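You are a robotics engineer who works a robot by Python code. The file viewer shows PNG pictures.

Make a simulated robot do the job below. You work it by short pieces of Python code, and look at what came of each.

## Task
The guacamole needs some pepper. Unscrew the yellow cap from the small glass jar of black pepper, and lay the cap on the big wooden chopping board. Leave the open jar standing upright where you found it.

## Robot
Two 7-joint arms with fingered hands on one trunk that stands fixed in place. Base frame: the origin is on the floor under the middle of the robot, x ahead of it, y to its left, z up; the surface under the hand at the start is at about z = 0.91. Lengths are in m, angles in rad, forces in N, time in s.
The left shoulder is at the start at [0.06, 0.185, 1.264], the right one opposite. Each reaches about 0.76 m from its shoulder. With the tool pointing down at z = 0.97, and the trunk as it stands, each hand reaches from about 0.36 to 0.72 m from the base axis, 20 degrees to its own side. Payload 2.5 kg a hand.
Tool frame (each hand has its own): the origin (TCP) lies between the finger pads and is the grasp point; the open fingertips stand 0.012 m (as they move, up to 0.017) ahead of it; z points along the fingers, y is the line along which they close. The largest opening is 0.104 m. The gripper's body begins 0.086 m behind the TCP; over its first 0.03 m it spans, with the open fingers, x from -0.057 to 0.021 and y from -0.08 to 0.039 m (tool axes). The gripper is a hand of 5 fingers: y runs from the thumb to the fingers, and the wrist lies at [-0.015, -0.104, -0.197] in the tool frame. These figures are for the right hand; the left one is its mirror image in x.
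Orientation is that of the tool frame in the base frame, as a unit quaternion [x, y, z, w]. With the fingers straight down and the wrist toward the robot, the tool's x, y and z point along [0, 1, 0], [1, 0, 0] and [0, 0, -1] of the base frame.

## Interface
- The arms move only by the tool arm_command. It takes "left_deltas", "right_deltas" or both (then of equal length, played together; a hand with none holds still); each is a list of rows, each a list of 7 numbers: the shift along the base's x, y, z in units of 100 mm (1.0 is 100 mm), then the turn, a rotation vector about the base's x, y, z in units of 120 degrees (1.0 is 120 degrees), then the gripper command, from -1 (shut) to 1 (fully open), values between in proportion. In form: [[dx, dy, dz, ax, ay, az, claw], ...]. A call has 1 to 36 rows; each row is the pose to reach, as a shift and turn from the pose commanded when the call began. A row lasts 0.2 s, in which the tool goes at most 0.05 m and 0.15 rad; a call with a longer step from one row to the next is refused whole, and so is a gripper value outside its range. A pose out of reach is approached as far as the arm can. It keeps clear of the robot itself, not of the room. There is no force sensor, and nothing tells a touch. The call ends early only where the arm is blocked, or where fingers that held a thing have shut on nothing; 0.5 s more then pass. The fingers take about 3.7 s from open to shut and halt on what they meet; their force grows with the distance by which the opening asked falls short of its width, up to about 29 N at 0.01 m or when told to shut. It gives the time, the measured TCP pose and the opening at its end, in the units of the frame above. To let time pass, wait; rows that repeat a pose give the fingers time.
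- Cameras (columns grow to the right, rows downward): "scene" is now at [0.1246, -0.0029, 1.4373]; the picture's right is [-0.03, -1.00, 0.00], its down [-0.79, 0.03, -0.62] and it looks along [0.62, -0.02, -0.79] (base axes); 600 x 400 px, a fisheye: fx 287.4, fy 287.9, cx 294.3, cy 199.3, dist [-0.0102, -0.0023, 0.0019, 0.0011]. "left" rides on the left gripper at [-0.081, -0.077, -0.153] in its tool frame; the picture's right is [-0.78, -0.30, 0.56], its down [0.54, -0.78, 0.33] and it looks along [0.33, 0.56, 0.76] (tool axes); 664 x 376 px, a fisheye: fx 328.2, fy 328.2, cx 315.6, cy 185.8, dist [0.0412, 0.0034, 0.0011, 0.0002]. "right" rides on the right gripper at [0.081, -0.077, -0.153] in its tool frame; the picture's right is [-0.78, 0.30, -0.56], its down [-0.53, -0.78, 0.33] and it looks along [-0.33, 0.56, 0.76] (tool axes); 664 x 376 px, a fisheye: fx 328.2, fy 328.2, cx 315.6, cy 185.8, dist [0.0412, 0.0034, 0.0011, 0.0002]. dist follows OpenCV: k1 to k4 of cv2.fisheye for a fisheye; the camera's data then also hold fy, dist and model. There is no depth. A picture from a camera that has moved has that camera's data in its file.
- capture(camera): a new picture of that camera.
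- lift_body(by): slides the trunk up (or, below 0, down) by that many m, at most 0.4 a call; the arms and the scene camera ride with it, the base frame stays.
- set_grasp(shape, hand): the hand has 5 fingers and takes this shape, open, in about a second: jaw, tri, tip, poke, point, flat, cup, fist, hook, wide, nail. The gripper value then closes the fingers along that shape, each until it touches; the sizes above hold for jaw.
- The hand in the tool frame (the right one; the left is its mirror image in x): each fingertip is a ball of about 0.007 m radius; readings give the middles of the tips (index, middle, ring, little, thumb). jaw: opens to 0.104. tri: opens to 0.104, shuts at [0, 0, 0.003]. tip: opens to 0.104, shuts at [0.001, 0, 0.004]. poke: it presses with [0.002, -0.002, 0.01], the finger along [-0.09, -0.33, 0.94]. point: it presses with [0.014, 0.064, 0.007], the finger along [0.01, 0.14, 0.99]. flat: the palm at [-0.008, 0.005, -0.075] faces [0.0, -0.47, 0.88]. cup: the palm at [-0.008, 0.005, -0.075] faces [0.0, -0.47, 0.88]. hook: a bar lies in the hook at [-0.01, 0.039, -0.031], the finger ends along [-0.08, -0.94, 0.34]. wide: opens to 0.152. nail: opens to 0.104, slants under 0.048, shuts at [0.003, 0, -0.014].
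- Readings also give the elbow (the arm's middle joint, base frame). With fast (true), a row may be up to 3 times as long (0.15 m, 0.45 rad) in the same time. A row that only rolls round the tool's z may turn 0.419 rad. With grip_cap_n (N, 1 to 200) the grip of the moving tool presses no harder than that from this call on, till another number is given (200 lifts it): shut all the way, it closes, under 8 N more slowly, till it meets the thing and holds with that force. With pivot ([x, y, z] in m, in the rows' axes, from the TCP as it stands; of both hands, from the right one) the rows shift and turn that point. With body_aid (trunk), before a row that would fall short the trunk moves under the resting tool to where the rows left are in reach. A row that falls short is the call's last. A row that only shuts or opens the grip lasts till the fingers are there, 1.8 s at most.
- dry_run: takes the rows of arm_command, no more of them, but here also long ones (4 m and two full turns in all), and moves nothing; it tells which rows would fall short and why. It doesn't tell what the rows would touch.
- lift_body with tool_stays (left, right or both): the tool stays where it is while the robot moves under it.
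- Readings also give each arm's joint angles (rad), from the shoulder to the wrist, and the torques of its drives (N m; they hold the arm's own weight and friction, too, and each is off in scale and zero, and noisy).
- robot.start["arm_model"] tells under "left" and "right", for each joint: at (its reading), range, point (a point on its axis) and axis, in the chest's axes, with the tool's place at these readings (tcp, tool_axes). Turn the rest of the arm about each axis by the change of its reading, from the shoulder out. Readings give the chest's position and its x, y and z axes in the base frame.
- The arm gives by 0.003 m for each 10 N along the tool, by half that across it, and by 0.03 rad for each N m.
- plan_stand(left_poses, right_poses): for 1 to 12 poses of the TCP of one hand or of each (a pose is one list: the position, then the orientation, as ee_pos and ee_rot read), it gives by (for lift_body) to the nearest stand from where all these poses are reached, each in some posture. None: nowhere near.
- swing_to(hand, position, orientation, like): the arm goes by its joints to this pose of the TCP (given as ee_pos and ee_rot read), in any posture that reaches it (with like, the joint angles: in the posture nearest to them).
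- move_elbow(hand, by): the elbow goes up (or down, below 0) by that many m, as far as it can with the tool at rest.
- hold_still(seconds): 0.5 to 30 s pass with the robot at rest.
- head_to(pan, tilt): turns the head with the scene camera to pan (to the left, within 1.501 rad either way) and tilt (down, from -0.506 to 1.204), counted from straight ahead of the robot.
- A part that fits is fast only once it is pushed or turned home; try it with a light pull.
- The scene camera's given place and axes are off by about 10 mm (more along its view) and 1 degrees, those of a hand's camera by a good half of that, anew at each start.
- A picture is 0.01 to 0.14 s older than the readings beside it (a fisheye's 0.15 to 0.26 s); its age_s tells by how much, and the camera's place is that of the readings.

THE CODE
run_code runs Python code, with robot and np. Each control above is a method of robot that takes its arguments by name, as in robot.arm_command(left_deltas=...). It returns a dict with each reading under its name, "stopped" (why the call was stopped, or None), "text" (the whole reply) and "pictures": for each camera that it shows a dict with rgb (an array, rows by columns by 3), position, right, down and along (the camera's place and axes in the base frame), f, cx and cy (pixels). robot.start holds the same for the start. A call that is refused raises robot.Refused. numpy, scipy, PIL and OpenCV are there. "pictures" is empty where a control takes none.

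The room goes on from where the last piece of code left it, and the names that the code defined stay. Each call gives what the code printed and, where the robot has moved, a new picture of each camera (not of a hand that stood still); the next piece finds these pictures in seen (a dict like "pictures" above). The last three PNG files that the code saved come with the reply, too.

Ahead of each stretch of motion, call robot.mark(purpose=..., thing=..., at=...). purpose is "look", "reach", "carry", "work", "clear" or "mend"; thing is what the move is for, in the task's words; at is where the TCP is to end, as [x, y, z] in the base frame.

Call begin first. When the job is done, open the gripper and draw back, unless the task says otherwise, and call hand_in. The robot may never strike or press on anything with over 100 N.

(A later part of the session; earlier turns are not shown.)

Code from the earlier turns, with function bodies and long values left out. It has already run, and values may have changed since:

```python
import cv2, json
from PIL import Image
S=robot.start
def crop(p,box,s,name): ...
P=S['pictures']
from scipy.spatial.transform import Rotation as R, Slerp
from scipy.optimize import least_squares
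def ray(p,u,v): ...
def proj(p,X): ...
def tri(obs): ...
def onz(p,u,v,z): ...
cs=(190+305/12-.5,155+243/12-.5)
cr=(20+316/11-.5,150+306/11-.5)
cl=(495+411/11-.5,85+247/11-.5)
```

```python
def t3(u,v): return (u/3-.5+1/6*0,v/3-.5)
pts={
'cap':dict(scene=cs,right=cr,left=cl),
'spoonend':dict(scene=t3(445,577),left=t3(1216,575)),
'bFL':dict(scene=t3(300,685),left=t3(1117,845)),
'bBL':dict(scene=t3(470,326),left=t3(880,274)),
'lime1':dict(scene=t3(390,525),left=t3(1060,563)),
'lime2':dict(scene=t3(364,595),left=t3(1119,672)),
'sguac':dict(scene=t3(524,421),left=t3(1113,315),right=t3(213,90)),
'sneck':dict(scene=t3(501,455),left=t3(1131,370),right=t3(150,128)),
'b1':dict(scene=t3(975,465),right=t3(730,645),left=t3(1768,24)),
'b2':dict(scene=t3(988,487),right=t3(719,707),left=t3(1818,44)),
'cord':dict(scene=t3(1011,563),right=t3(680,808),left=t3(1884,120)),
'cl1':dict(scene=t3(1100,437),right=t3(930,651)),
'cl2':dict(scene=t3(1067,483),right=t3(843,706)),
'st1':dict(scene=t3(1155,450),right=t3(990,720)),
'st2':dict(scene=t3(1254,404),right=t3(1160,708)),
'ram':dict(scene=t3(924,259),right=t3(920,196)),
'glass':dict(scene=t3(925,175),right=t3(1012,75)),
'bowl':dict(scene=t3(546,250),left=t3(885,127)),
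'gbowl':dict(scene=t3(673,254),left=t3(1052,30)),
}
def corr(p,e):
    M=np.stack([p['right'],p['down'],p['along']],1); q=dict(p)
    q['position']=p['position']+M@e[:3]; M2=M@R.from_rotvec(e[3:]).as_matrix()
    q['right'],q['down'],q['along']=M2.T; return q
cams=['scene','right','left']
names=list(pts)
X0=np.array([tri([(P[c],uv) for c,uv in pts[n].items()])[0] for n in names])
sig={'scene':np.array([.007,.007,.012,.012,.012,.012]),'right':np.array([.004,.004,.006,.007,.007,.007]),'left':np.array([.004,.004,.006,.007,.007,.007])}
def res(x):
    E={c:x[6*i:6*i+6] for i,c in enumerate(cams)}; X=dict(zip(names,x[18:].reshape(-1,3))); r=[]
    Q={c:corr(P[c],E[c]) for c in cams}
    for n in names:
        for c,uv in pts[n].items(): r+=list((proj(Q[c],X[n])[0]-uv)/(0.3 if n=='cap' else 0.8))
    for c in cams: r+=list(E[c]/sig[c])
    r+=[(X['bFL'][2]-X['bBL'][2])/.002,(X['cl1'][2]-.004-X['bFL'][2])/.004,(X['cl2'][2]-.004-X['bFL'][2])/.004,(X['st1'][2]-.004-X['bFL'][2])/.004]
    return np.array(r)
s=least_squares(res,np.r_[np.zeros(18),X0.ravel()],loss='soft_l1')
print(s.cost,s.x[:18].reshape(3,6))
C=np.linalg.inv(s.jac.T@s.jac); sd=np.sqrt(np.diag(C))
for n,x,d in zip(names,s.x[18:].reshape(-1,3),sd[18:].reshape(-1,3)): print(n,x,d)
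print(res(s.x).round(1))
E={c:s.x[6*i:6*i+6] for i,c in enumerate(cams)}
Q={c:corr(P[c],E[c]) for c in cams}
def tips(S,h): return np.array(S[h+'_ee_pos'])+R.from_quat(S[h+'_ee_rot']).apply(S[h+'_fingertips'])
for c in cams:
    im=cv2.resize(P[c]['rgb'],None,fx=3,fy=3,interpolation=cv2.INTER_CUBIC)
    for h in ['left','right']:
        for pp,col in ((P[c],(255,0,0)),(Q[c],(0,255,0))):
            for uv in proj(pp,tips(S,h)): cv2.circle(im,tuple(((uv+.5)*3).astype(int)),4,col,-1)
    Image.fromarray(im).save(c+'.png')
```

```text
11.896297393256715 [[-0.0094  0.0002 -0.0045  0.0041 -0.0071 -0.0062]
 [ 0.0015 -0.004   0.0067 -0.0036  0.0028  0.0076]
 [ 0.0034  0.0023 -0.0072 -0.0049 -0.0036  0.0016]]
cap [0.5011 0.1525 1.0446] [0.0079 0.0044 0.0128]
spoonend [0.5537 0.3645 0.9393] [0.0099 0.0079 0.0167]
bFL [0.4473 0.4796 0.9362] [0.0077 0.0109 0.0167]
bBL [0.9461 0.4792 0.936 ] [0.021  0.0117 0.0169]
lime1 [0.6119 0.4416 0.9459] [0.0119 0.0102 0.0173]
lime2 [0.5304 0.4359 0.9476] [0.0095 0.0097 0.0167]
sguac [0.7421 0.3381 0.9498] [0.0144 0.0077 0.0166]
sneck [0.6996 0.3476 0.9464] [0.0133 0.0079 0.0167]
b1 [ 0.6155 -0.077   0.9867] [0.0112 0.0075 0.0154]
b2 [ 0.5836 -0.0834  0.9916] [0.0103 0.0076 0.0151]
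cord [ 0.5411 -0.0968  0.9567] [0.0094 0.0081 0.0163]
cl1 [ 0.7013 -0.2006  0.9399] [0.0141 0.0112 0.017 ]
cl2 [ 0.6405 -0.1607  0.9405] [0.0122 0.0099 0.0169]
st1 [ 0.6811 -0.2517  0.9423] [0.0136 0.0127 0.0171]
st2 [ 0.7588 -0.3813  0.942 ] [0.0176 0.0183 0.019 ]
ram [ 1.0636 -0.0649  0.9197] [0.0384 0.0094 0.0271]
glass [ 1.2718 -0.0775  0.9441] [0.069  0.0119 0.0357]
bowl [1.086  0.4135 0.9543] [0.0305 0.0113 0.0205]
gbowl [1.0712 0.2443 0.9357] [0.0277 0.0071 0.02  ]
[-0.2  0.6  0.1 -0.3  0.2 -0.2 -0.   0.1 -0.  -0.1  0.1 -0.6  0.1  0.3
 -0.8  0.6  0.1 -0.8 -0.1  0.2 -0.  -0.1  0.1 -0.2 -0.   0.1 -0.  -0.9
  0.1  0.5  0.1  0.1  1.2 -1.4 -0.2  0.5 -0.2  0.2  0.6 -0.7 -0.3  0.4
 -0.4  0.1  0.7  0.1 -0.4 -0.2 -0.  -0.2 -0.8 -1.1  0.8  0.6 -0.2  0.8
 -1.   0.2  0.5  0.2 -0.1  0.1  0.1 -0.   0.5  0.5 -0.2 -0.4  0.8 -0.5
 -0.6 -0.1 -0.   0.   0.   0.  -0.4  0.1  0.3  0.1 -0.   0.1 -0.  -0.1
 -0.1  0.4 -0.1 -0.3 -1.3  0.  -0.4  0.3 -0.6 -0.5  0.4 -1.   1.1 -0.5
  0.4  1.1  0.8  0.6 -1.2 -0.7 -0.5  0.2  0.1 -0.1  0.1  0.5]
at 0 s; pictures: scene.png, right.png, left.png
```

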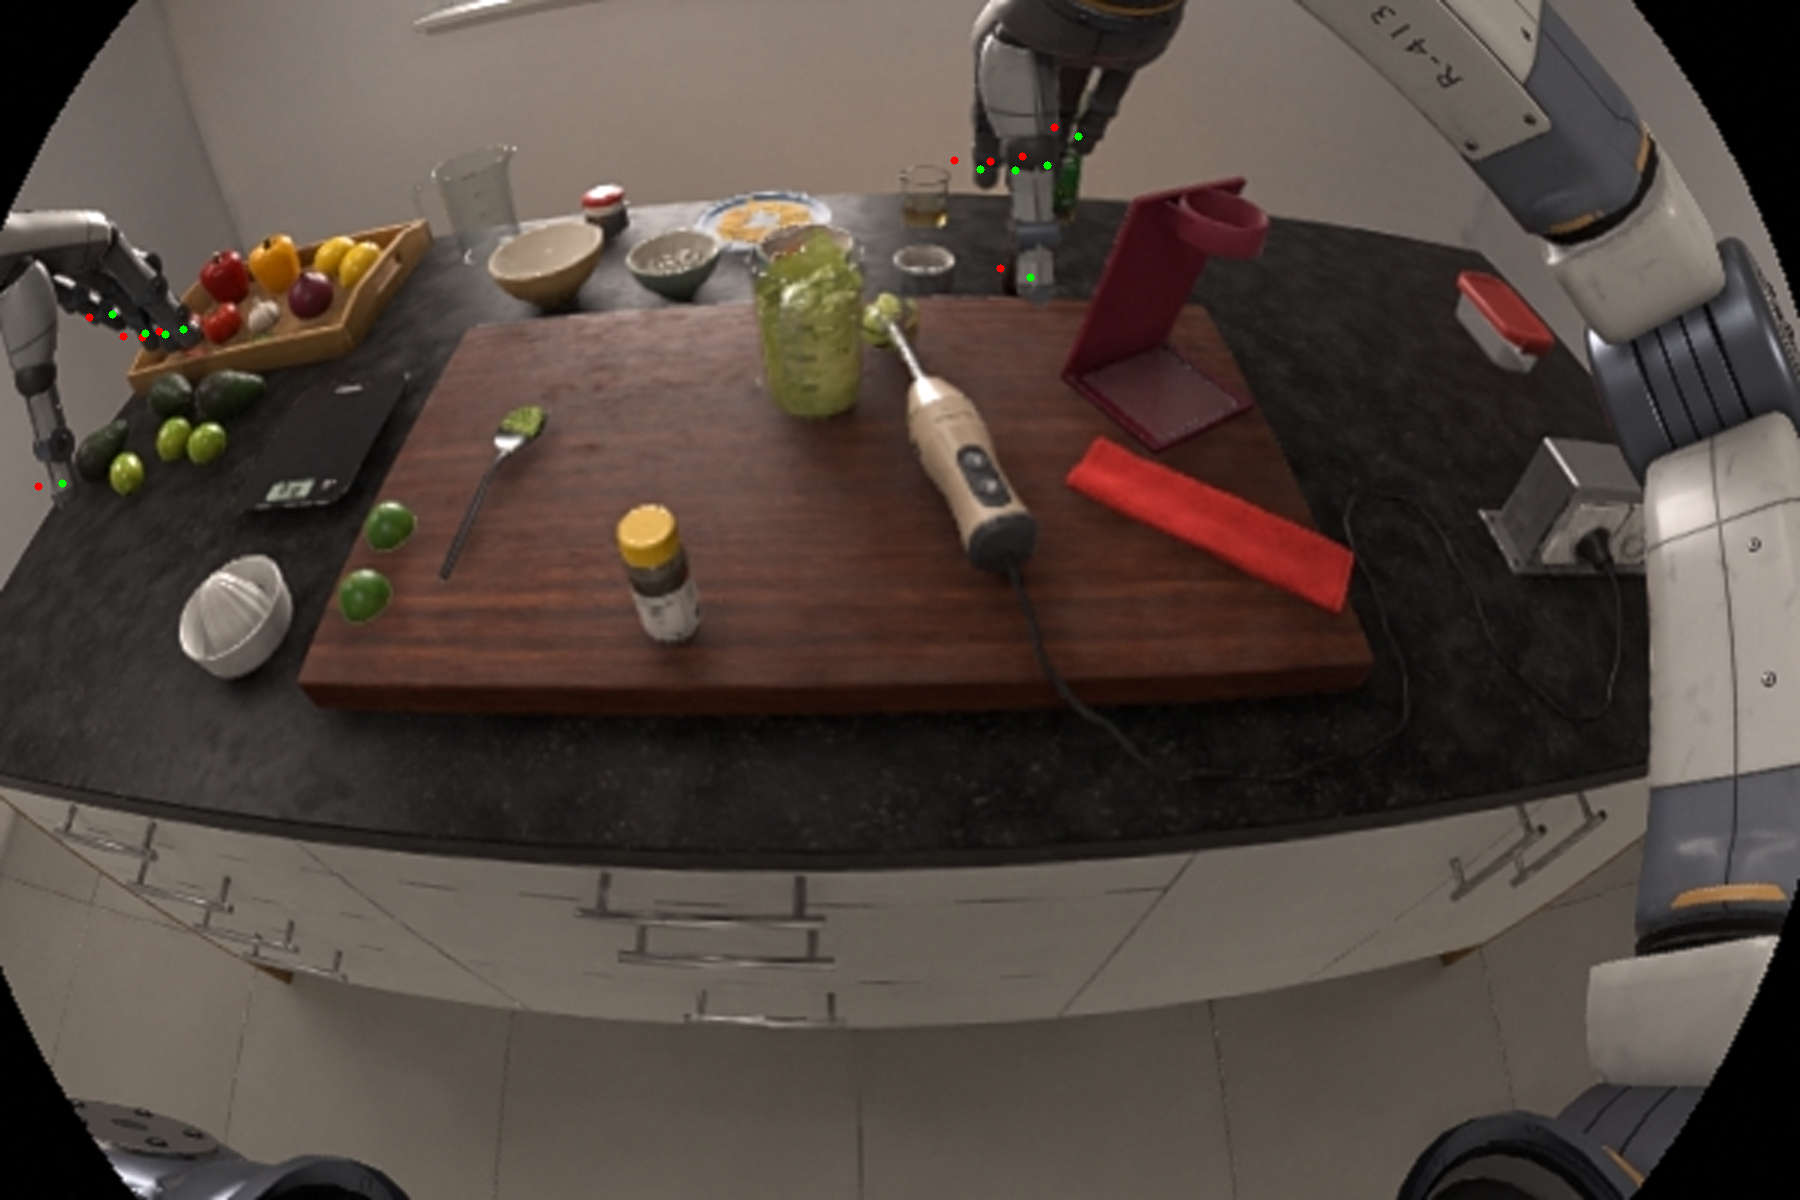

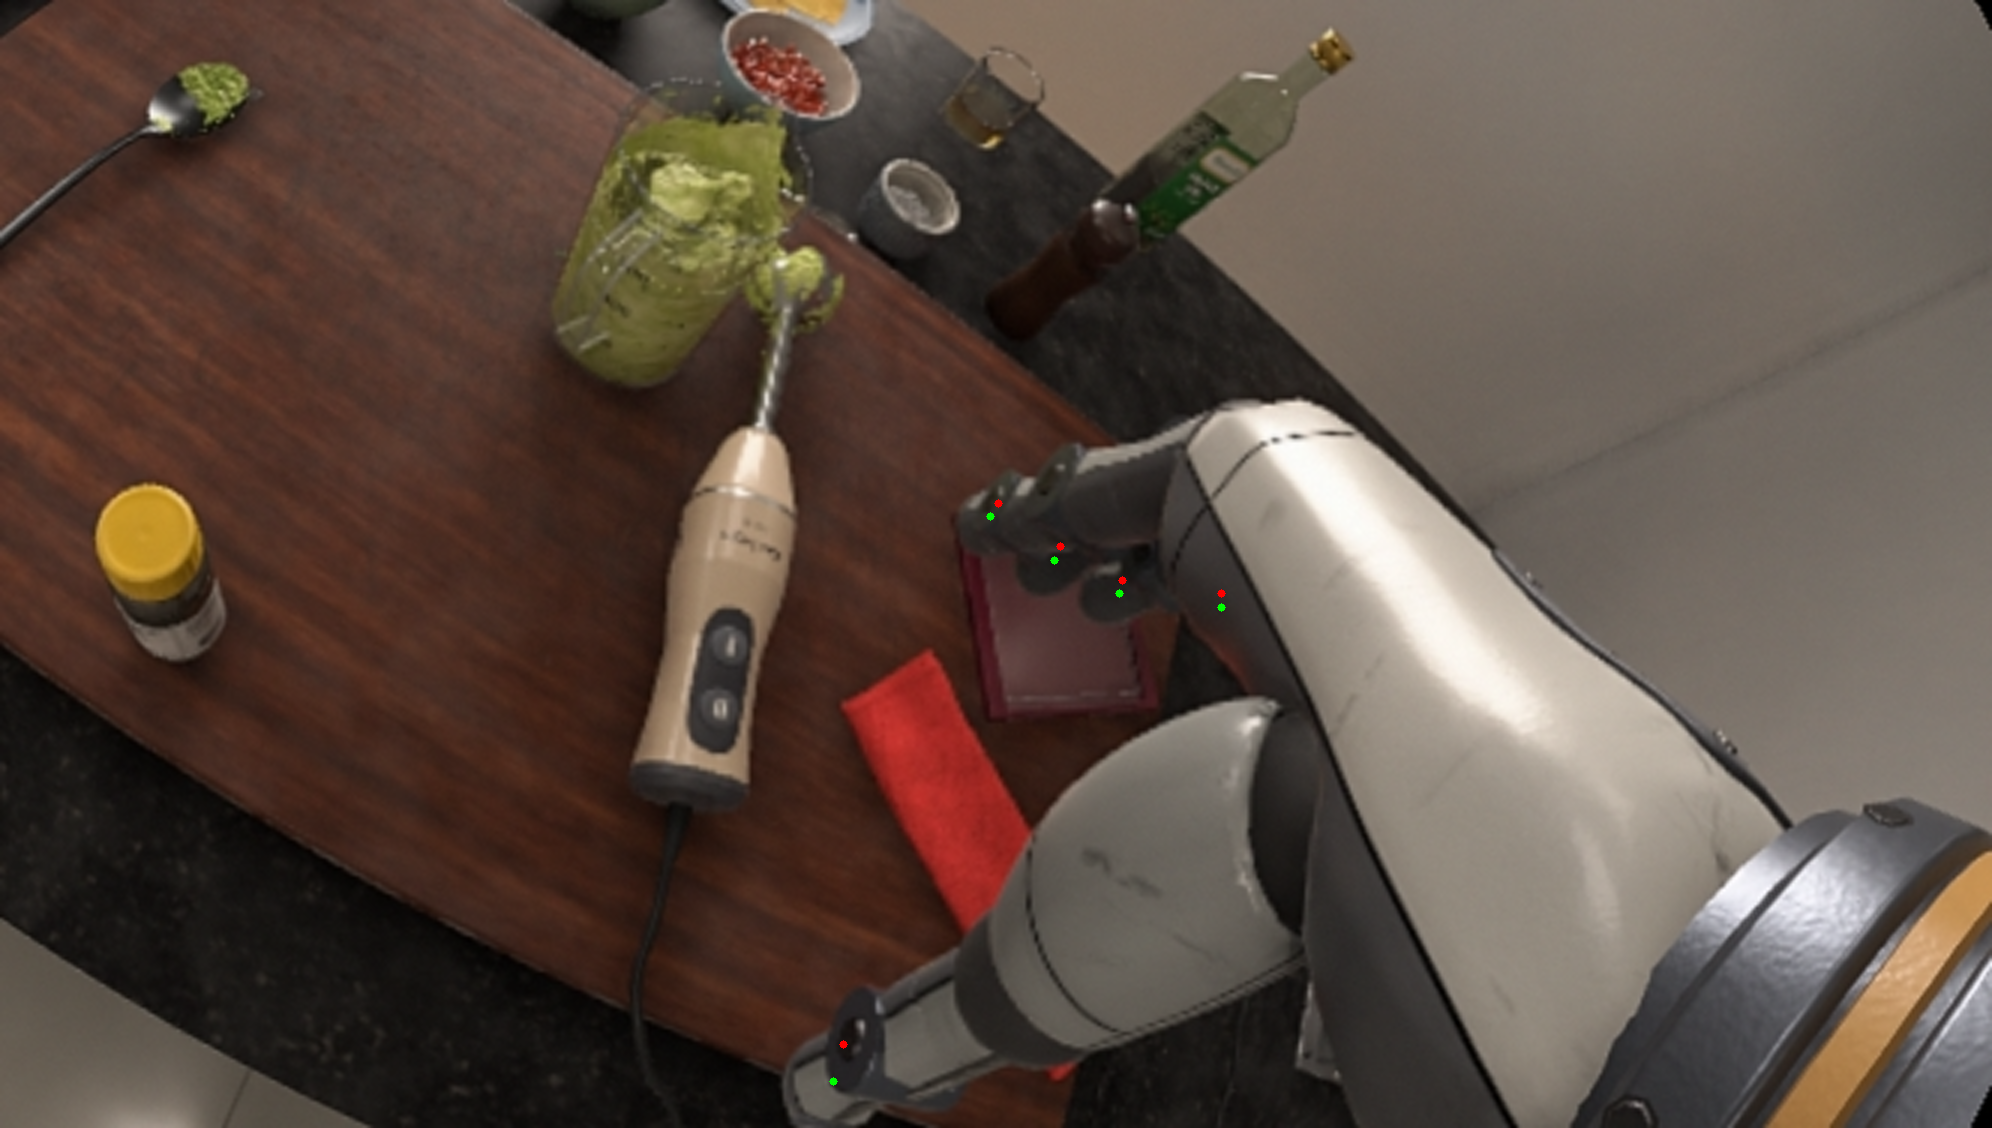

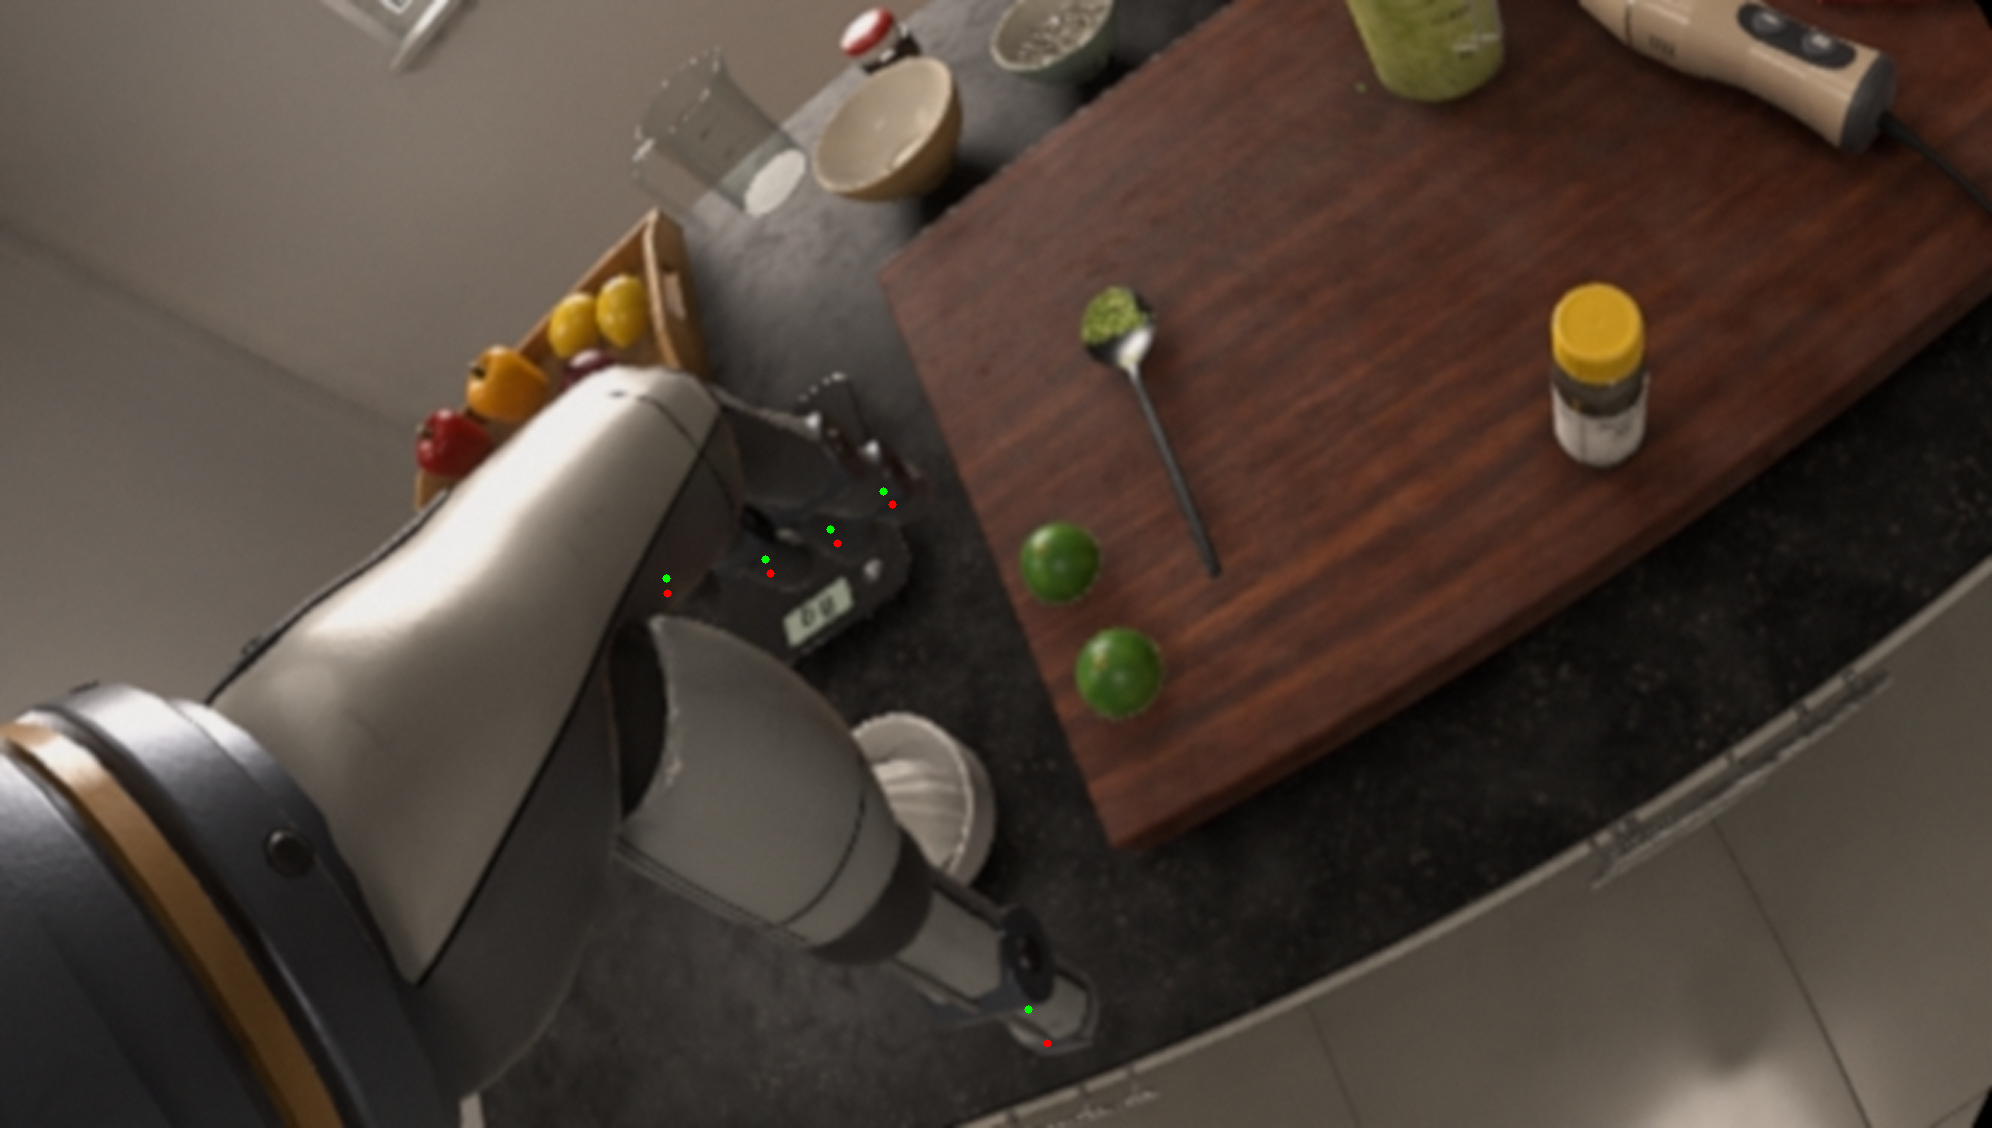

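```python
TR=tips(S,'right');TL=tips(S,'left')
known=[('scene',P['scene'],TR[4],t3(1036,283),1.),('scene',P['scene'],TR[0],t3(987,177),1.),('scene',P['scene'],TL[4],t3(62,492),1.),('scene',P['scene'],TL[0],t3(187,335),1.),
('right',P['right'],TR[0],t3(985,527),2.),('right',P['right'],TR[1],t3(1047,565),2.),('right',P['right'],TR[2],t3(1110,595),2.),('right',P['right'],TR[4],t3(828,1092),3.),
('left',P['left'],TL[4],t3(1052,1008),3.),('left',P['left'],TL[2],t3(782,563),3.)]
def res2(x):
    r=list(res(x)); E={c:x[6*i:6*i+6] for i,c in enumerate(cams)}
    for c,p,X,uv,sg in known: r+=list((proj(corr(p,E[c]),X)[0]-uv)/sg)
    return np.array(r)
s=least_squares(res2,s.x,loss='soft_l1')
print(s.cost,s.x[:18].reshape(3,6)); print(res2(s.x)[-20:].round(1))
sd=np.sqrt(np.diag(np.linalg.inv(s.jac.T@s.jac)))
for n,x,d in zip(names,s.x[18:].reshape(-1,3),sd[18:].reshape(-1,3)): print(n,x,d)
E={c:s.x[6*i:6*i+6] for i,c in enumerate(cams)}
Q={c:corr(P[c],E[c]) for c in cams}
XX=dict(zip(names,s.x[18:].reshape(-1,3)))
def circ(c,z,r,n=60):
    a=np.linspace(0,2*np.pi,n); return np.stack([c[0]+r*np.cos(a),c[1]+r*np.sin(a),np.full(n,z)],1)
def over(p,box,sc,curves,name,dots=[],gain=1):
    im=np.array(Image.fromarray(p['rgb']).crop(box).resize(((box[2]-box[0])*sc,(box[3]-box[1])*sc),Image.BICUBIC))
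    if gain!=1: im=(255*(im/255.)**(1/gain)).astype(np.uint8)
    for cv in curves:
        uv=(proj(p,cv)+.5-box[:2])*sc; cv2.polylines(im,[uv.astype(np.int32)],False,(0,255,255),1)
    for d in dots:
        uv=(proj(p,d)[0]+.5-box[:2])*sc; cv2.circle(im,tuple(uv.astype(int)),3,(0,255,0),-1)
    Image.fromarray(im).save(name)
J=XX['cap']; zb=XX['bFL'][2]
cv=[circ(J,J[2],.02),circ(J,J[2]-.02,.02),circ(J,zb,.022),circ(J,zb+.055,.022)]
over(Q['scene'],(190,155,250,225),12,cv,'a.png',gain=1.5);over(Q['right'],(0,150,90,235),10,cv,'b.png',gain=1.5);over(Q['left'],(495,85,575,165),11,cv,'c.png',gain=1.5)
```

```text
15.103307059912346 [[-0.0121 -0.0017 -0.0044  0.0073 -0.0071 -0.0043]
 [ 0.0033 -0.0055  0.0046 -0.002   0.0002  0.0121]
 [-0.0002  0.0019 -0.0088 -0.0011 -0.0043  0.0023]]
[ 0.   0.5 -0.7 -0.7  0.8 -0.5 -0.5  0.2 -0.1 -0.3  0.2  0.5  0.4  1.
  0.1 -0.8 -0.4  0.3 -0.1  0.2]
cap [0.5023 0.1541 1.0489] [0.0022 0.0012 0.0034]
spoonend [0.5555 0.3657 0.9441] [0.0043 0.003  0.0068]
bFL [0.4492 0.4802 0.942 ] [0.0031 0.0043 0.0064]
bBL [0.9476 0.4795 0.9418] [0.0101 0.0052 0.0067]
lime1 [0.6139 0.4426 0.9507] [0.006  0.0044 0.0081]
lime2 [0.5325 0.4371 0.9523] [0.0043 0.0039 0.007 ]
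sguac [0.7428 0.3389 0.9561] [0.0057 0.0031 0.0062]
sneck [0.7004 0.3485 0.9528] [0.0052 0.0032 0.0061]
b1 [ 0.6152 -0.0744  0.9926] [0.0041 0.0025 0.0061]
b2 [ 0.5834 -0.0808  0.9973] [0.0036 0.0024 0.0056]
cord [ 0.5411 -0.0937  0.9628] [0.0034 0.0028 0.0068]
cl1 [ 0.7    -0.1969  0.946 ] [0.0059 0.0046 0.007 ]
cl2 [ 0.6398 -0.1573  0.9465] [0.0048 0.0036 0.0068]
st1 [ 0.6797 -0.2475  0.9484] [0.0058 0.0052 0.0073]
st2 [ 0.7556 -0.3752  0.949 ] [0.0092 0.0096 0.0102]
ram [ 1.0571 -0.0624  0.929 ] [0.0283 0.0049 0.0194]
glass [ 1.258  -0.0748  0.956 ] [0.0561 0.0073 0.0283]
bowl [1.0856 0.4133 0.9613] [0.02   0.006  0.0124]
gbowl [1.07   0.2447 0.9431] [0.0166 0.0033 0.0111]
at 0 s; pictures: a.png, b.png, c.png
```

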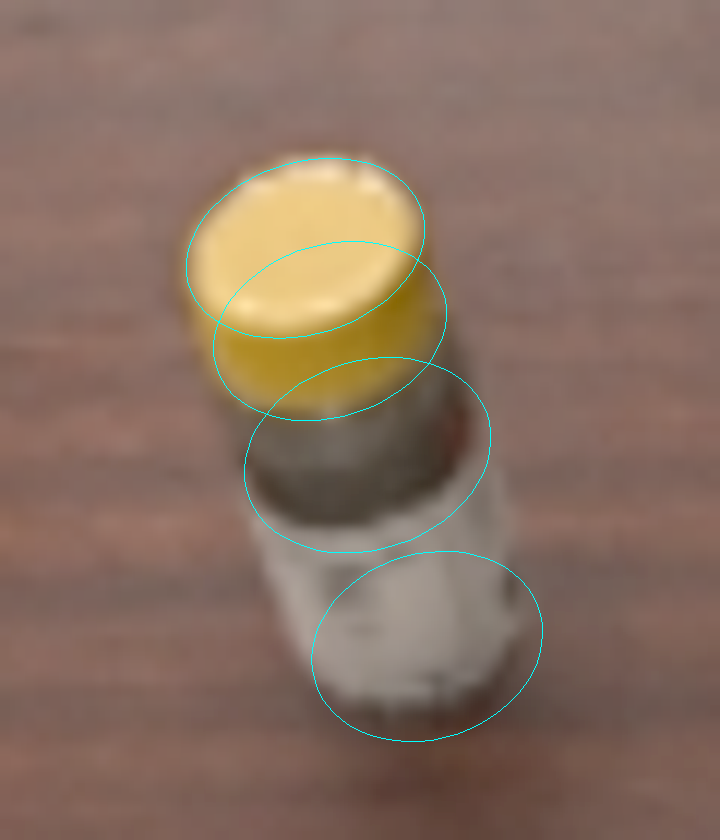

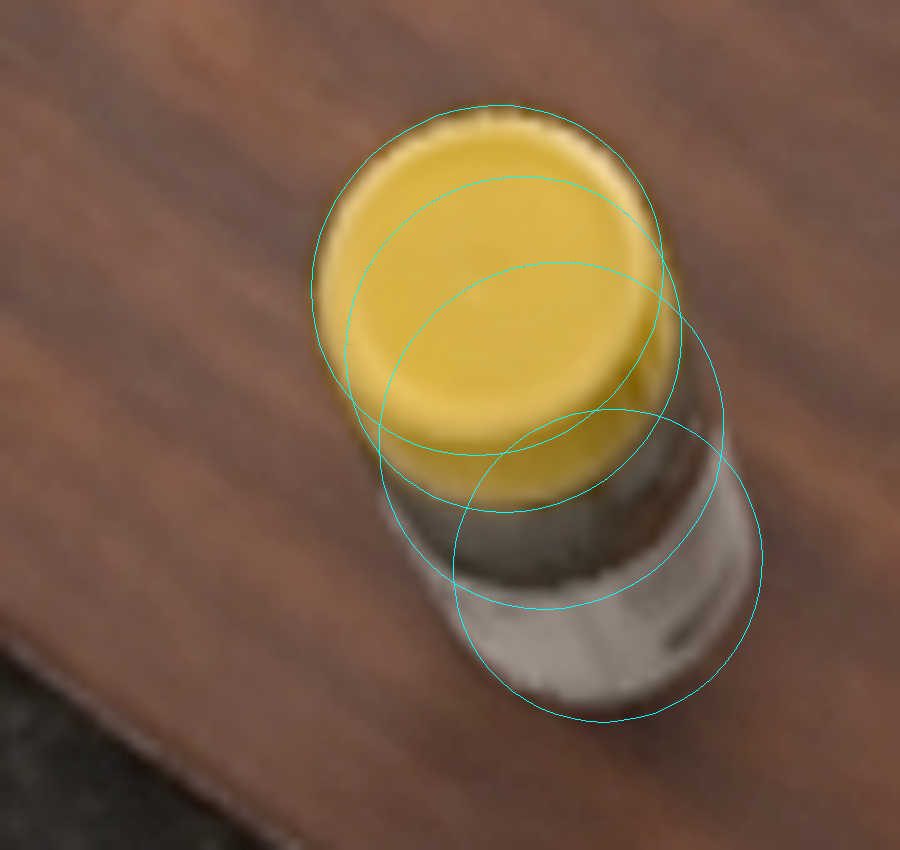

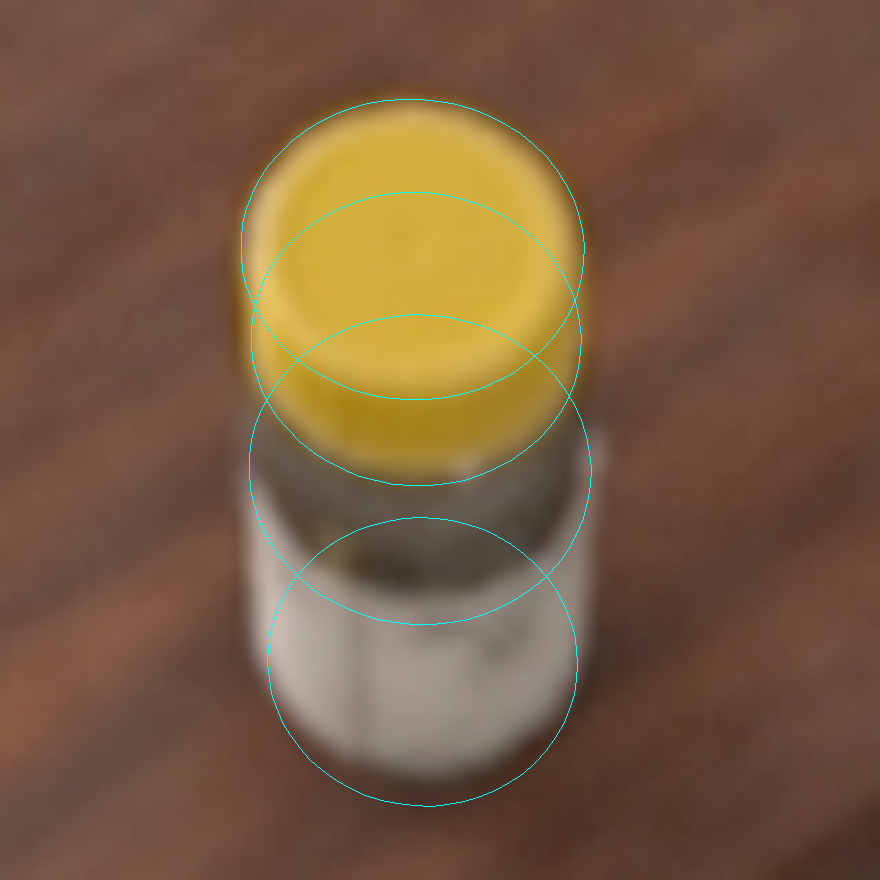

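```python
def Rside(yaw,pitch,hand='right'):
    yaw,pitch=np.radians([yaw,pitch]); h=np.array([np.cos(yaw),np.sin(yaw),0]); up=np.array([0,0,1.])
    z=h*np.cos(pitch)-up*np.sin(pitch); x=up*np.cos(pitch)+h*np.sin(pitch)
    if hand=='left': x=-x
    return R.from_matrix(np.stack([x,np.cross(z,x),z],1))
R0=R.from_matrix(np.array([[0,1,0],[1,0,0],[0,0,-1.]]).T)
def Rtop(phi): return R.from_euler('z',phi,degrees=True)*R0
cmd={h:(np.array(S[h+'_ee_pos']),R.from_quat(S[h+'_ee_rot'])) for h in ['left','right']}
def rows(h,poses):
    p0,r0=cmd[h]; out=[]; prev=np.zeros(3)
    for p,r,g in poses:
        v=(r*r0.inv()).as_rotvec(); a=np.linalg.norm(v)
        if a>1e-6:
            c=[v+k*2*np.pi*v/a for k in (-1,0,1)]; v=min(c,key=lambda w:np.linalg.norm(w-prev))
        prev=v
        out.append([*((np.array(p)-p0)*10),*(v/np.radians(120)),float(g)])
    return [[float(a) for a in r] for r in out]
def lin(p0,r0,p1,r1,n,g0,g1=None):
    g1=g0 if g1 is None else g1; sl=Slerp([0,1],R.concatenate([r0,r1]))
    return [(np.array(p0)+(np.array(p1)-p0)*t,sl(t),g0+(g1-g0)*t) for t in np.arange(1,n+1)/n]
for yaw in (45,60,75,90):
    r=Rside(yaw,15); G=np.array([J[0],J[1],.995]); pre=G-r.apply([0,0,.08])
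    ps=lin(*cmd['right'],pre,r,20,1)+lin(pre,r,G,r,4,1)
    print(yaw,np.degrees((r*cmd['right'][1].inv()).magnitude()),robot.dry_run(right_deltas=rows('right',ps))['text'])
for ph in (-90,-120,-150):
    G=np.array([J[0],J[1],1.043]); pre=G+[0,0,.06]
    ps=lin(*cmd['left'],pre,Rtop(ph),12,1)+[(G,Rtop(ph),1)]+[(G,Rtop(a),1) for a in range(ph+15,181,15)]
    d=robot.dry_run(left_deltas=rows('left',ps));print(ph,d['text'])
print(d)
```

```text
45 85.72927190169426 every row is in reach
right fingertips at the last pose, as now bent (base frame): [[0.546, 0.116, 1.0], [0.545, 0.113, 0.983], [0.539, 0.107, 0.968], [0.522, 0.092, 0.958], [0.462, 0.197, 0.994]]
60 79.95077739123047 right hand would fall short: row 14, 15, 16, 17, 18, 19, 20, 21, 22, 23, 24 (row 14: joint 5 at its end (1 is at the shoulder); short by 0.007 m and 0.035 rad; another posture of the arm reaches the last pose; with body_aid the robot looks for a place from which the rows are in reach)
right fingertips at the last pose, as now bent (base frame): [[0.555, 0.128, 1.0], [0.554, 0.125, 0.983], [0.55, 0.118, 0.968], [0.537, 0.1, 0.958], [0.452, 0.185, 0.994]]
75 76.26848888646786 right hand would fall short: row 24 (row 24: the arm would meet the robot's body; short by 0.021 m and 0.0 rad; another posture of the arm reaches the last pose; with body_aid the robot looks for a place from which the rows are in reach)
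right fingertips at the last pose, as now bent (base frame): [[0.559, 0.143, 1.0], [0.56, 0.139, 0.983], [0.557, 0.131, 0.968], [0.55, 0.11, 0.958], [0.446, 0.171, 0.994]]
90 75.00000000000001 every row is in reach
right fingertips at the last pose, as now bent (base frame): [[0.56, 0.158, 1.0], [0.561, 0.155, 0.983], [0.561, 0.146, 0.968], [0.559, 0.124, 0.958], [0.443, 0.156, 0.994]]
-90 left hand would fall short: row 13, 22, 23, 24, 25, 26, 27, 28, 29, 30, 31 (row 13: joint 1, 2, 5 at its end (1 is at the shoulder); short by 0.011 m and 0.017 rad; no clear posture reaches the last pose from here; it does with the tool turned by [0.0, -0.262, 0.0] rad about the base axes; with body_aid the robot looks for a place from which the rows are in reach)
left fingertips at the last pose, as now bent (base frame): [[0.445, 0.16, 1.039], [0.444, 0.143, 1.038], [0.442, 0.126, 1.042], [0.445, 0.111, 1.061], [0.562, 0.154, 1.04]]
-120 left hand would fall short: row 11, 12, 13, 14, 15, 24, 25, 26, 27, 28, 29, 30, 31, 32, 33 (row 11: joint 1, 2 at its end (1 is at the shoulder); short by 0.007 m and 0.052 rad; no clear posture reaches the last pose from here; it does with the tool turned by [0.0, -0.262, 0.0] rad about the base axes; with body_aid the robot looks for a place from which the rows are in reach)
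left fingertips at the last pose, as now bent (base frame): [[0.445, 0.16, 1.039], [0.444, 0.143, 1.038], [0.442, 0.126, 1.042], [0.445, 0.111, 1.061], [0.562, 0.154, 1.04]]
-150 left hand would fall short: row 10, 11, 12, 13, 14, 15, 16, 17, 26, 27, 28, 29, 30, 31, 32, 33, 34, 35 (row 10: joint 1, 2 at its end (1 is at the shoulder); short by 0.017 m and 0.14 rad; no clear posture reaches the last pose from here; it does with the tool turned by [0.0, -0.262, 0.0] rad about the base axes; with body_aid the robot looks for a place from which the rows are in reach)
left fingertips at the last pose, as now bent (base frame): [[0.445, 0.16, 1.039], [0.444, 0.143, 1.038], [0.442, 0.126, 1.042], [0.445, 0.111, 1.061], [0.562, 0.154, 1.04]]
{'stopped': None, 'text': 'left hand would fall short: row 10, 11, 12, 13, 14, 15, 16, 17, 26, 27, 28, 29, 30, 31, 32, 33, 34, 35 (row 10: joint 1, 2 at its end (1 is at the shoulder); short by 0.017 m and 0.14 rad; no clear posture reaches the last pose from here; it does with the tool turned by [0.0, -0.262, 0.0] rad about the base axes; with body_aid the robot looks for a place from which the rows are in reach)\nleft fingertips at the last pose, as now bent (base frame): [[0.445, 0.16, 1.039], [0.444, 0.143, 1.038], [0.442, 0.126, 1.042], [0.445, 0.111, 1.061], [0.562, 0.154, 1.04]]', 'left hand would fall short': 'row 10, 11, 12, 13, 14, 15, 16, 17, 26, 27, 28, 29, 30, 31, 32, 33, 34, 35 (row 10: joint 1, 2 at its end (1 is at the shoulder); short by 0.017 m and 0.14 rad; no clear posture reaches the last pose from here; it does with the tool turned by [0.0, -0.262, 0.0] rad about the base axes; with body_aid the robot looks for a place from which the rows are in reach)', 'left fingertips at the last pose, as now bent (base frame)': [[0.445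, 0.16, 1.039], [0.444, 0.143, 1.038], [0.442, 0.126, 1.042], [0.445, 0.111, 1.061], [0.562, 0.154, 1.04]], 'pictures': {}}
at 0 s; pictures: scene
```

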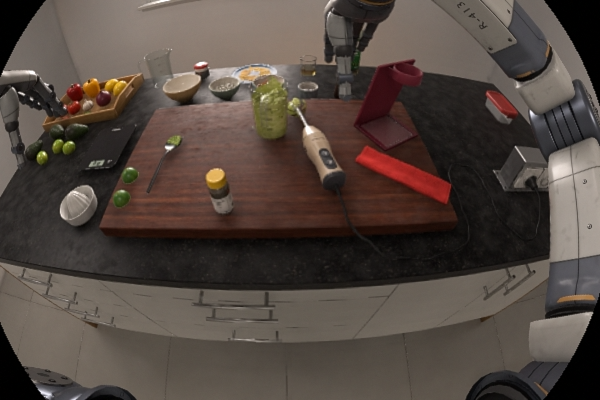

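```python
AM=S['arm_model']
def fk(h,q,cz=1.2642):
    m=AM[h]; Rm=np.eye(3); t=np.array([0,0,cz]); ps=[];ax=[]
    for i in range(7):
        p=np.array(m['point'][i]); a=np.array(m['axis'][i]); a=a/np.linalg.norm(a)
        ps.append(Rm@p+t); ax.append(Rm@a)
        Ri=cv2.Rodrigues(a*(q[i]-m['at'][i]))[0]
        t=t+Rm@(p-Ri@p); Rm=Rm@Ri
    return Rm@np.array(m['tcp'])+t, Rm@np.array(m['tool_axes']).T, np.array(ps), np.array(ax)
def ik(h,p,r,q0,cz=1.2642,it=60,center=.1):
    q=np.array(q0,float); rg=np.array(AM[h]['range']); mid=rg.mean(1); hw=(rg[:,1]-rg[:,0])/2; Rt=r.as_matrix()
    for k in range(it):
        tp,tR,ps,ax=fk(h,q,cz); e=np.r_[p-tp,.2*cv2.Rodrigues(Rt@tR.T)[0].ravel()]
        Jc=np.vstack([np.cross(ax,tp-ps).T,.2*ax.T]); Jp=Jc.T@np.linalg.inv(Jc@Jc.T+1e-5*np.eye(6))
        u=(q-mid)/hw; dq=Jp@e+(np.eye(7)-Jp@Jc)@(-center*u**7*(k<it-5))
        dq*=min(1,.3/max(abs(dq).max(),1e-9)); q=np.clip(q+dq,rg[:,0]+.03,rg[:,1]-.03)
    return q,np.linalg.norm(e),ps
for h in ('left','right'):
  for dz in (0,.1,.2):
    print(h,dz)
    G=np.array([J[0],J[1],1.043]); a0=0 if h=='left' else 40
    q=np.array(AM[h]['at'])
    for p,r,g in lin(*cmd[h],G,Rtop(a0),8,1): q,e,ps=ik(h,p,r,q,1.2642+dz,20)
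    out={}
    for sg in (1,-1):
        qq=q.copy()
        for a in range(a0,a0+sg*181,sg*20):
            qq,e,ps=ik(h,G,Rtop(a),qq,1.2642+dz,40,.3)
            if e>.002: break
            out[a]=(qq.round(2),ps[3].round(2))
    for a in sorted(out): print('  ',a,*out[a])
```

```text
left 0
   -60 [-1.12  2.37  0.8   1.54  2.43 -0.63 -0.82] [0.25 0.36 1.34]
   -40 [-0.99  2.39  0.65  1.72  2.   -0.41 -0.06] [0.24 0.36 1.36]
   -20 [-0.96  2.42  0.64  1.85  1.32 -0.49  0.93] [0.24 0.35 1.37]
   0 [-1.    2.47  0.72  1.91  1.11 -0.77  1.46] [0.25 0.34 1.37]
left 0.1
   -120 [ 1.26  0.32 -1.25  0.47  1.84 -1.67 -1.99] [0.31 0.25 1.29]
   -100 [ 1.12  0.53 -1.1   0.89  1.78 -1.45 -1.53] [0.28 0.31 1.27]
   -80 [ 0.99  0.67 -1.    1.18  1.66 -1.24 -1.11] [0.25 0.34 1.25]
   -60 [ 0.91  0.78 -1.    1.43  1.48 -1.03 -0.64] [0.23 0.36 1.25]
   -40 [ 0.85  0.84 -1.    1.62  1.16 -0.94 -0.07] [0.21 0.37 1.25]
   -20 [ 0.78  0.81 -0.96  1.75  0.79 -1.05  0.47] [0.21 0.37 1.23]
   0 [ 0.73  0.71 -0.91  1.8   0.5  -1.29  0.87] [0.21 0.35 1.21]
   20 [ 0.83  0.64 -1.06  1.78  0.39 -1.51  1.28] [0.23 0.33 1.22]
   40 [ 1.06  0.58 -1.34  1.68  0.51 -1.67  1.73] [0.27 0.32 1.25]
   60 [ 1.36  0.45 -1.72  1.51  0.85 -1.69  2.18] [0.3  0.29 1.31]
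   80 [ 1.46  0.31 -1.87  1.29  1.14 -1.71  2.44] [0.32 0.25 1.33]
   100 [ 1.48  0.18 -1.94  1.02  1.37 -1.75  2.61] [0.33 0.21 1.33]
   120 [ 1.44  0.05 -1.95  0.67  1.53 -1.82  2.71] [0.33 0.18 1.32]
left 0.2
   -100 [ 1.03  0.25 -0.9   0.31  1.57 -1.4  -1.92] [0.29 0.24 1.34]
   -80 [ 0.82  0.48 -0.86  0.86  1.54 -1.17 -1.39] [0.25 0.3  1.31]
   -60 [ 0.7   0.6  -0.86  1.16  1.39 -0.94 -0.9 ] [0.22 0.33 1.3 ]
   -40 [ 0.6   0.65 -0.83  1.36  1.04 -0.82 -0.31] [0.2  0.34 1.29]
   -20 [ 0.47  0.59 -0.72  1.5   0.6  -0.9   0.24] [0.18 0.32 1.26]
   0 [ 0.4   0.47 -0.64  1.56  0.23 -1.08  0.64] [0.17 0.3  1.24]
   20 [ 0.39  0.33 -0.61  1.53 -0.03 -1.28  0.96] [0.17 0.26 1.23]
   40 [ 0.42  0.18 -0.57  1.43 -0.24 -1.47  1.22] [0.18 0.22 1.23]
   60 [ 0.48  0.02 -0.48  1.25 -0.41 -1.61  1.45] [0.2  0.18 1.23]
   80 [ 0.61 -0.1  -0.4   1.   -0.49 -1.72  1.73] [0.23 0.15 1.25]
   100 [ 0.81 -0.17 -0.35  0.62 -0.42 -1.76  2.08] [0.26 0.13 1.3 ]
right 0
   0 [ 1.65 -0.22 -1.78  1.13 -2.06  1.29 -1.66] [ 0.32 -0.11  1.28]
   20 [ 1.65 -0.1  -1.78  1.24 -2.02  1.08 -1.97] [ 0.33 -0.14  1.28]
   40 [ 1.65 -0.02 -1.78  1.24 -1.84  0.87 -2.42] [ 0.33 -0.16  1.28]
right 0.1
   0 [ 1.4  -0.27 -1.86  1.   -2.25  1.17 -1.61] [ 0.31 -0.09  1.32]
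   20 [ 1.42 -0.14 -1.87  1.12 -2.23  0.95 -1.9 ] [ 0.32 -0.13  1.32]
   40 [ 1.44 -0.07 -1.88  1.12 -2.02  0.72 -2.37] [ 0.32 -0.15  1.32]
right 0.2
   20 [ 1.16 -0.26 -1.94  0.78 -2.36  0.75 -1.94] [ 0.29 -0.1   1.36]
   40 [ 1.18 -0.19 -1.93  0.77 -2.08  0.53 -2.49] [ 0.3  -0.12  1.36]
at 0 s; pictures: none, as the robot has not moved
```

```python
h='left'
for dz in (0,.05):
    print(dz); q=np.array([0.73,0.71,-0.91,1.8,0.5,-1.29,0.87]); out={}
    for sg in (1,-1):
        qq=q.copy()
        for a in range(0,sg*181,sg*20):
            qq,e,ps=ik(h,G,Rtop(a),qq,1.2642+dz,40,.3)
            if e>.002: break
            out[a]=(qq.round(2),ps[3].round(2))
    for a in sorted(out): print('  ',a,*out[a])
rng=np.random.default_rng(0)
for dz in (0,.08):
  for yaw in (60,75,90,105):
    r=Rside(yaw,15); Gs=np.array([J[0],J[1],.995]); pre=Gs-r.apply([0,0,.08]); q=np.array(AM['right']['at'])
    print(dz,yaw)
    for i,(p,rr,g) in enumerate(lin(cmd['right'][0]+[0,0,dz],cmd['right'][1],pre,r,12,1)+lin(pre,r,Gs,r,3,1)):
        q,e,ps=ik('right',p,rr,q,1.2642+dz,20)
        if i%3==2: print('   ',q.round(2),round(e,4),ps[3].round(2),ps[5].round(2))
print(robot.plan_stand(left_poses=[[*G,*Rtop(a).as_quat()] for a in (-110,-50,0,50,110)],right_poses=[[*Gs,*Rside(85,15).as_quat()]])['text'])
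```

```text
0
   -120 [ 1.47  0.45 -1.41  0.71  2.05 -1.74 -1.78] [0.31 0.28 1.24]
   -100 [ 1.35  0.63 -1.21  1.03  1.93 -1.54 -1.36] [0.29 0.33 1.22]
   -80 [ 1.23  0.76 -1.09  1.3   1.79 -1.35 -0.95] [0.26 0.36 1.2 ]
   -60 [ 1.19  0.86 -1.09  1.53  1.61 -1.16 -0.5 ] [0.24 0.38 1.2 ]
   -40 [ 1.17  0.92 -1.11  1.72  1.33 -1.09  0.03] [0.23 0.39 1.2 ]
   -20 [ 1.14  0.91 -1.11  1.85  1.03 -1.19  0.55] [0.23 0.39 1.2 ]
   0 [ 1.1   0.81 -1.06  1.91  0.79 -1.44  0.95] [0.24 0.37 1.18]
   20 [ 1.4   0.76 -1.45  1.88  0.82 -1.54  1.46] [0.27 0.36 1.23]
   40 [ 1.67  0.62 -1.79  1.78  1.   -1.6   1.9 ] [0.29 0.32 1.28]
   60 [ 1.78  0.45 -1.95  1.62  1.23 -1.66  2.21] [0.31 0.29 1.31]
   80 [ 1.82  0.31 -2.04  1.4   1.45 -1.72  2.42] [0.32 0.25 1.32]
   100 [ 1.81  0.19 -2.11  1.15  1.67 -1.79  2.59] [0.32 0.22 1.32]
   120 [ 1.75  0.09 -2.15  0.85  1.84 -1.89  2.73] [0.33 0.19 1.3 ]
0.05
   -120 [ 1.36  0.41 -1.34  0.64  1.96 -1.69 -1.86] [0.31 0.27 1.26]
   -100 [ 1.23  0.59 -1.16  0.99  1.86 -1.49 -1.44] [0.28 0.32 1.24]
   -80 [ 1.1   0.73 -1.04  1.26  1.72 -1.29 -1.02] [0.26 0.35 1.23]
   -60 [ 1.04  0.83 -1.04  1.5   1.54 -1.09 -0.56] [0.23 0.37 1.22]
   -40 [ 1.    0.89 -1.06  1.69  1.24 -1.01 -0.01] [0.22 0.38 1.22]
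   -20 [ 0.96  0.87 -1.04  1.82  0.9  -1.12  0.52] [0.22 0.38 1.21]
   0 [ 0.91  0.78 -1.    1.87  0.64 -1.37  0.92] [0.23 0.36 1.2 ]
   20 [ 1.12  0.73 -1.28  1.85  0.61 -1.54  1.4 ] [0.26 0.35 1.23]
   40 [ 1.43  0.62 -1.66  1.75  0.81 -1.62  1.88] [0.29 0.32 1.28]
   60 [ 1.6   0.46 -1.88  1.58  1.07 -1.66  2.22] [0.31 0.29 1.32]
   80 [ 1.65  0.31 -1.98  1.37  1.31 -1.71  2.45] [0.32 0.25 1.33]
   100 [ 1.65  0.19 -2.04  1.11  1.53 -1.77  2.62] [0.33 0.22 1.33]
   120 [ 1.61  0.08 -2.07  0.8   1.71 -1.85  2.74] [0.33 0.19 1.31]
0 60
    [ 1.82  0.64 -1.44  1.94 -1.96  1.39 -1.58] 0.0 [ 0.28 -0.33  1.32] [ 0.36 -0.09  1.38]
    [ 1.62  0.68 -1.57  2.15 -2.42  1.18 -1.03] 0.0 [ 0.28 -0.34  1.28] [ 0.33 -0.08  1.28]
    [ 1.39  0.6  -1.77  2.18 -2.83  1.17 -0.43] 0.0635 [ 0.29 -0.32  1.22] [ 0.3  -0.07  1.17]
    [ 1.81 -0.32 -2.54  1.93 -2.83  1.47  1.13] 0.0646 [ 0.31 -0.09  1.31] [0.25 0.02 1.08]
    [ 1.65 -0.37 -2.54  1.54 -2.83  1.27  0.97] 0.0528 [ 0.31 -0.08  1.27] [0.3  0.07 1.05]
0 75
    [ 1.79  0.65 -1.4   1.88 -1.91  1.35 -1.7 ] 0.0 [ 0.28 -0.33  1.32] [ 0.37 -0.1   1.38]
    [ 1.55  0.74 -1.48  2.05 -2.26  1.03 -1.31] 0.0 [ 0.27 -0.35  1.26] [ 0.36 -0.11  1.28]
    [ 1.    0.7  -1.28  2.05 -2.82  0.82 -1.05] 0.0 [ 0.25 -0.34  1.15] [ 0.34 -0.1   1.17]
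    [ 0.1   0.08 -0.46  1.81 -2.7   0.52 -2.04] 0.0 [ 0.1 -0.2  1. ] [ 0.33 -0.08  1.05]
    [ 0.14 -0.23 -0.41  1.51 -2.75  0.44 -2.28] 0.0 [ 0.12 -0.12  1.01] [ 0.35 -0.01  1.03]
0 90
    [ 1.76  0.64 -1.37  1.81 -1.85  1.33 -1.82] 0.0 [ 0.28 -0.33  1.31] [ 0.39 -0.1   1.38]
    [ 1.52  0.75 -1.42  1.92 -2.04  0.92 -1.61] 0.0 [ 0.27 -0.35  1.26] [ 0.39 -0.12  1.29]
    [ 1.13  0.73 -1.34  1.85 -2.35  0.54 -1.46] 0.0 [ 0.26 -0.35  1.18] [ 0.39 -0.13  1.17]
    [ 0.73  0.55 -1.17  1.56 -2.22  0.11 -1.77] 0.0 [ 0.23 -0.31  1.09] [ 0.4  -0.12  1.05]
    [ 0.59  0.22 -0.97  1.38 -2.27  0.22 -2.02] 0.0 [ 0.22 -0.23  1.05] [ 0.4  -0.04  1.03]
0 105
    [ 1.75  0.63 -1.35  1.74 -1.79  1.32 -1.94] 0.0 [ 0.29 -0.33  1.31] [ 0.4  -0.11  1.39]
    [ 1.49  0.71 -1.37  1.75 -1.8   0.9  -1.94] 0.0 [ 0.28 -0.35  1.25] [ 0.43 -0.13  1.29]
    [ 1.2   0.66 -1.35  1.59 -1.57  0.5  -2.25] 0.0 [ 0.27 -0.34  1.19] [ 0.45 -0.14  1.18]
    [ 0.64  0.23 -0.61  1.16 -1.4   0.77 -2.97] 0.0118 [ 0.23 -0.24  1.06] [ 0.47 -0.14  1.05]
    [ 0.59  0.05 -0.63  1.1  -1.55  0.67 -2.97] 0.0099 [ 0.22 -0.19  1.05] [ 0.45 -0.06  1.03]
0.08 60
    [ 1.77  0.64 -1.45  1.97 -2.02  1.37 -1.55] 0.0 [ 0.28 -0.33  1.39] [ 0.36 -0.09  1.44]
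    [ 1.51  0.68 -1.61  2.14 -2.56  1.16 -0.99] 0.0 [ 0.28 -0.34  1.33] [ 0.33 -0.08  1.32]
    [ 1.29  0.57 -1.88  2.11 -2.83  1.15 -0.32] 0.1157 [ 0.29 -0.31  1.27] [ 0.29 -0.06  1.2 ]
    [ 1.51 -0.32 -2.54  1.68 -2.83  1.46  1.11] 0.0988 [ 0.31 -0.09  1.31] [0.24 0.05 1.1 ]
    [ 1.33 -0.37 -2.54  1.24 -2.83  1.22  0.97] 0.0945 [ 0.3  -0.08  1.27] [0.29 0.09 1.07]
0.08 75
    [ 1.74  0.66 -1.42  1.91 -1.96  1.33 -1.68] 0.0 [ 0.28 -0.33  1.39] [ 0.37 -0.1   1.44]
    [ 1.44  0.74 -1.51  2.05 -2.4   0.99 -1.27] 0.0 [ 0.27 -0.35  1.32] [ 0.36 -0.11  1.32]
    [ 0.59  0.57 -0.97  1.94 -2.83  0.75 -1.36] 0.0145 [ 0.2  -0.32  1.16] [ 0.34 -0.1   1.19]
    [ 0.11  0.14 -0.56  1.52 -2.45  0.21 -2.26] 0.0 [ 0.11 -0.21  1.08] [ 0.33 -0.08  1.05]
    [ 0.24 -0.1  -0.59  1.18 -2.41  0.09 -2.41] 0.0 [ 0.14 -0.15  1.09] [ 0.35 -0.01  1.03]
0.08 90
    [ 1.72  0.66 -1.39  1.84 -1.9   1.3  -1.8 ] 0.0 [ 0.28 -0.33  1.38] [ 0.39 -0.1   1.44]
    [ 1.42  0.75 -1.45  1.92 -2.16  0.86 -1.58] 0.0 [ 0.27 -0.35  1.32] [ 0.39 -0.12  1.33]
    [ 0.93  0.68 -1.28  1.75 -2.44  0.45 -1.54] 0.0 [ 0.24 -0.34  1.22] [ 0.39 -0.13  1.19]
    [ 0.85  0.47 -1.56  1.26 -2.05 -0.26 -1.8 ] 0.0 [ 0.25 -0.29  1.18] [ 0.4  -0.12  1.05]
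    [ 0.82  0.19 -1.56  1.02 -1.94 -0.28 -1.94] 0.0 [ 0.26 -0.22  1.16] [ 0.4  -0.04  1.03]
0.08 105
    [ 1.7   0.64 -1.37  1.77 -1.83  1.29 -1.92] 0.0 [ 0.29 -0.33  1.38] [ 0.4  -0.11  1.45]
    [ 1.41  0.71 -1.41  1.75 -1.88  0.82 -1.93] 0.0 [ 0.28 -0.35  1.31] [ 0.43 -0.13  1.33]
    [ 1.08  0.62 -1.37  1.49 -1.5   0.4  -2.44] 0.0 [ 0.27 -0.33  1.24] [ 0.45 -0.14  1.2 ]
    [ 0.62 -0.   -0.27  0.71 -1.49  0.96 -2.97] 0.1021 [ 0.23 -0.18  1.14] [ 0.48 -0.14  1.05]
    [ 0.64 -0.19 -0.21  0.52 -1.54  0.86 -2.97] 0.1356 [ 0.23 -0.13  1.14] [ 0.46 -0.06  1.03]
by: 0.0
at 0 s; pictures: scene
```

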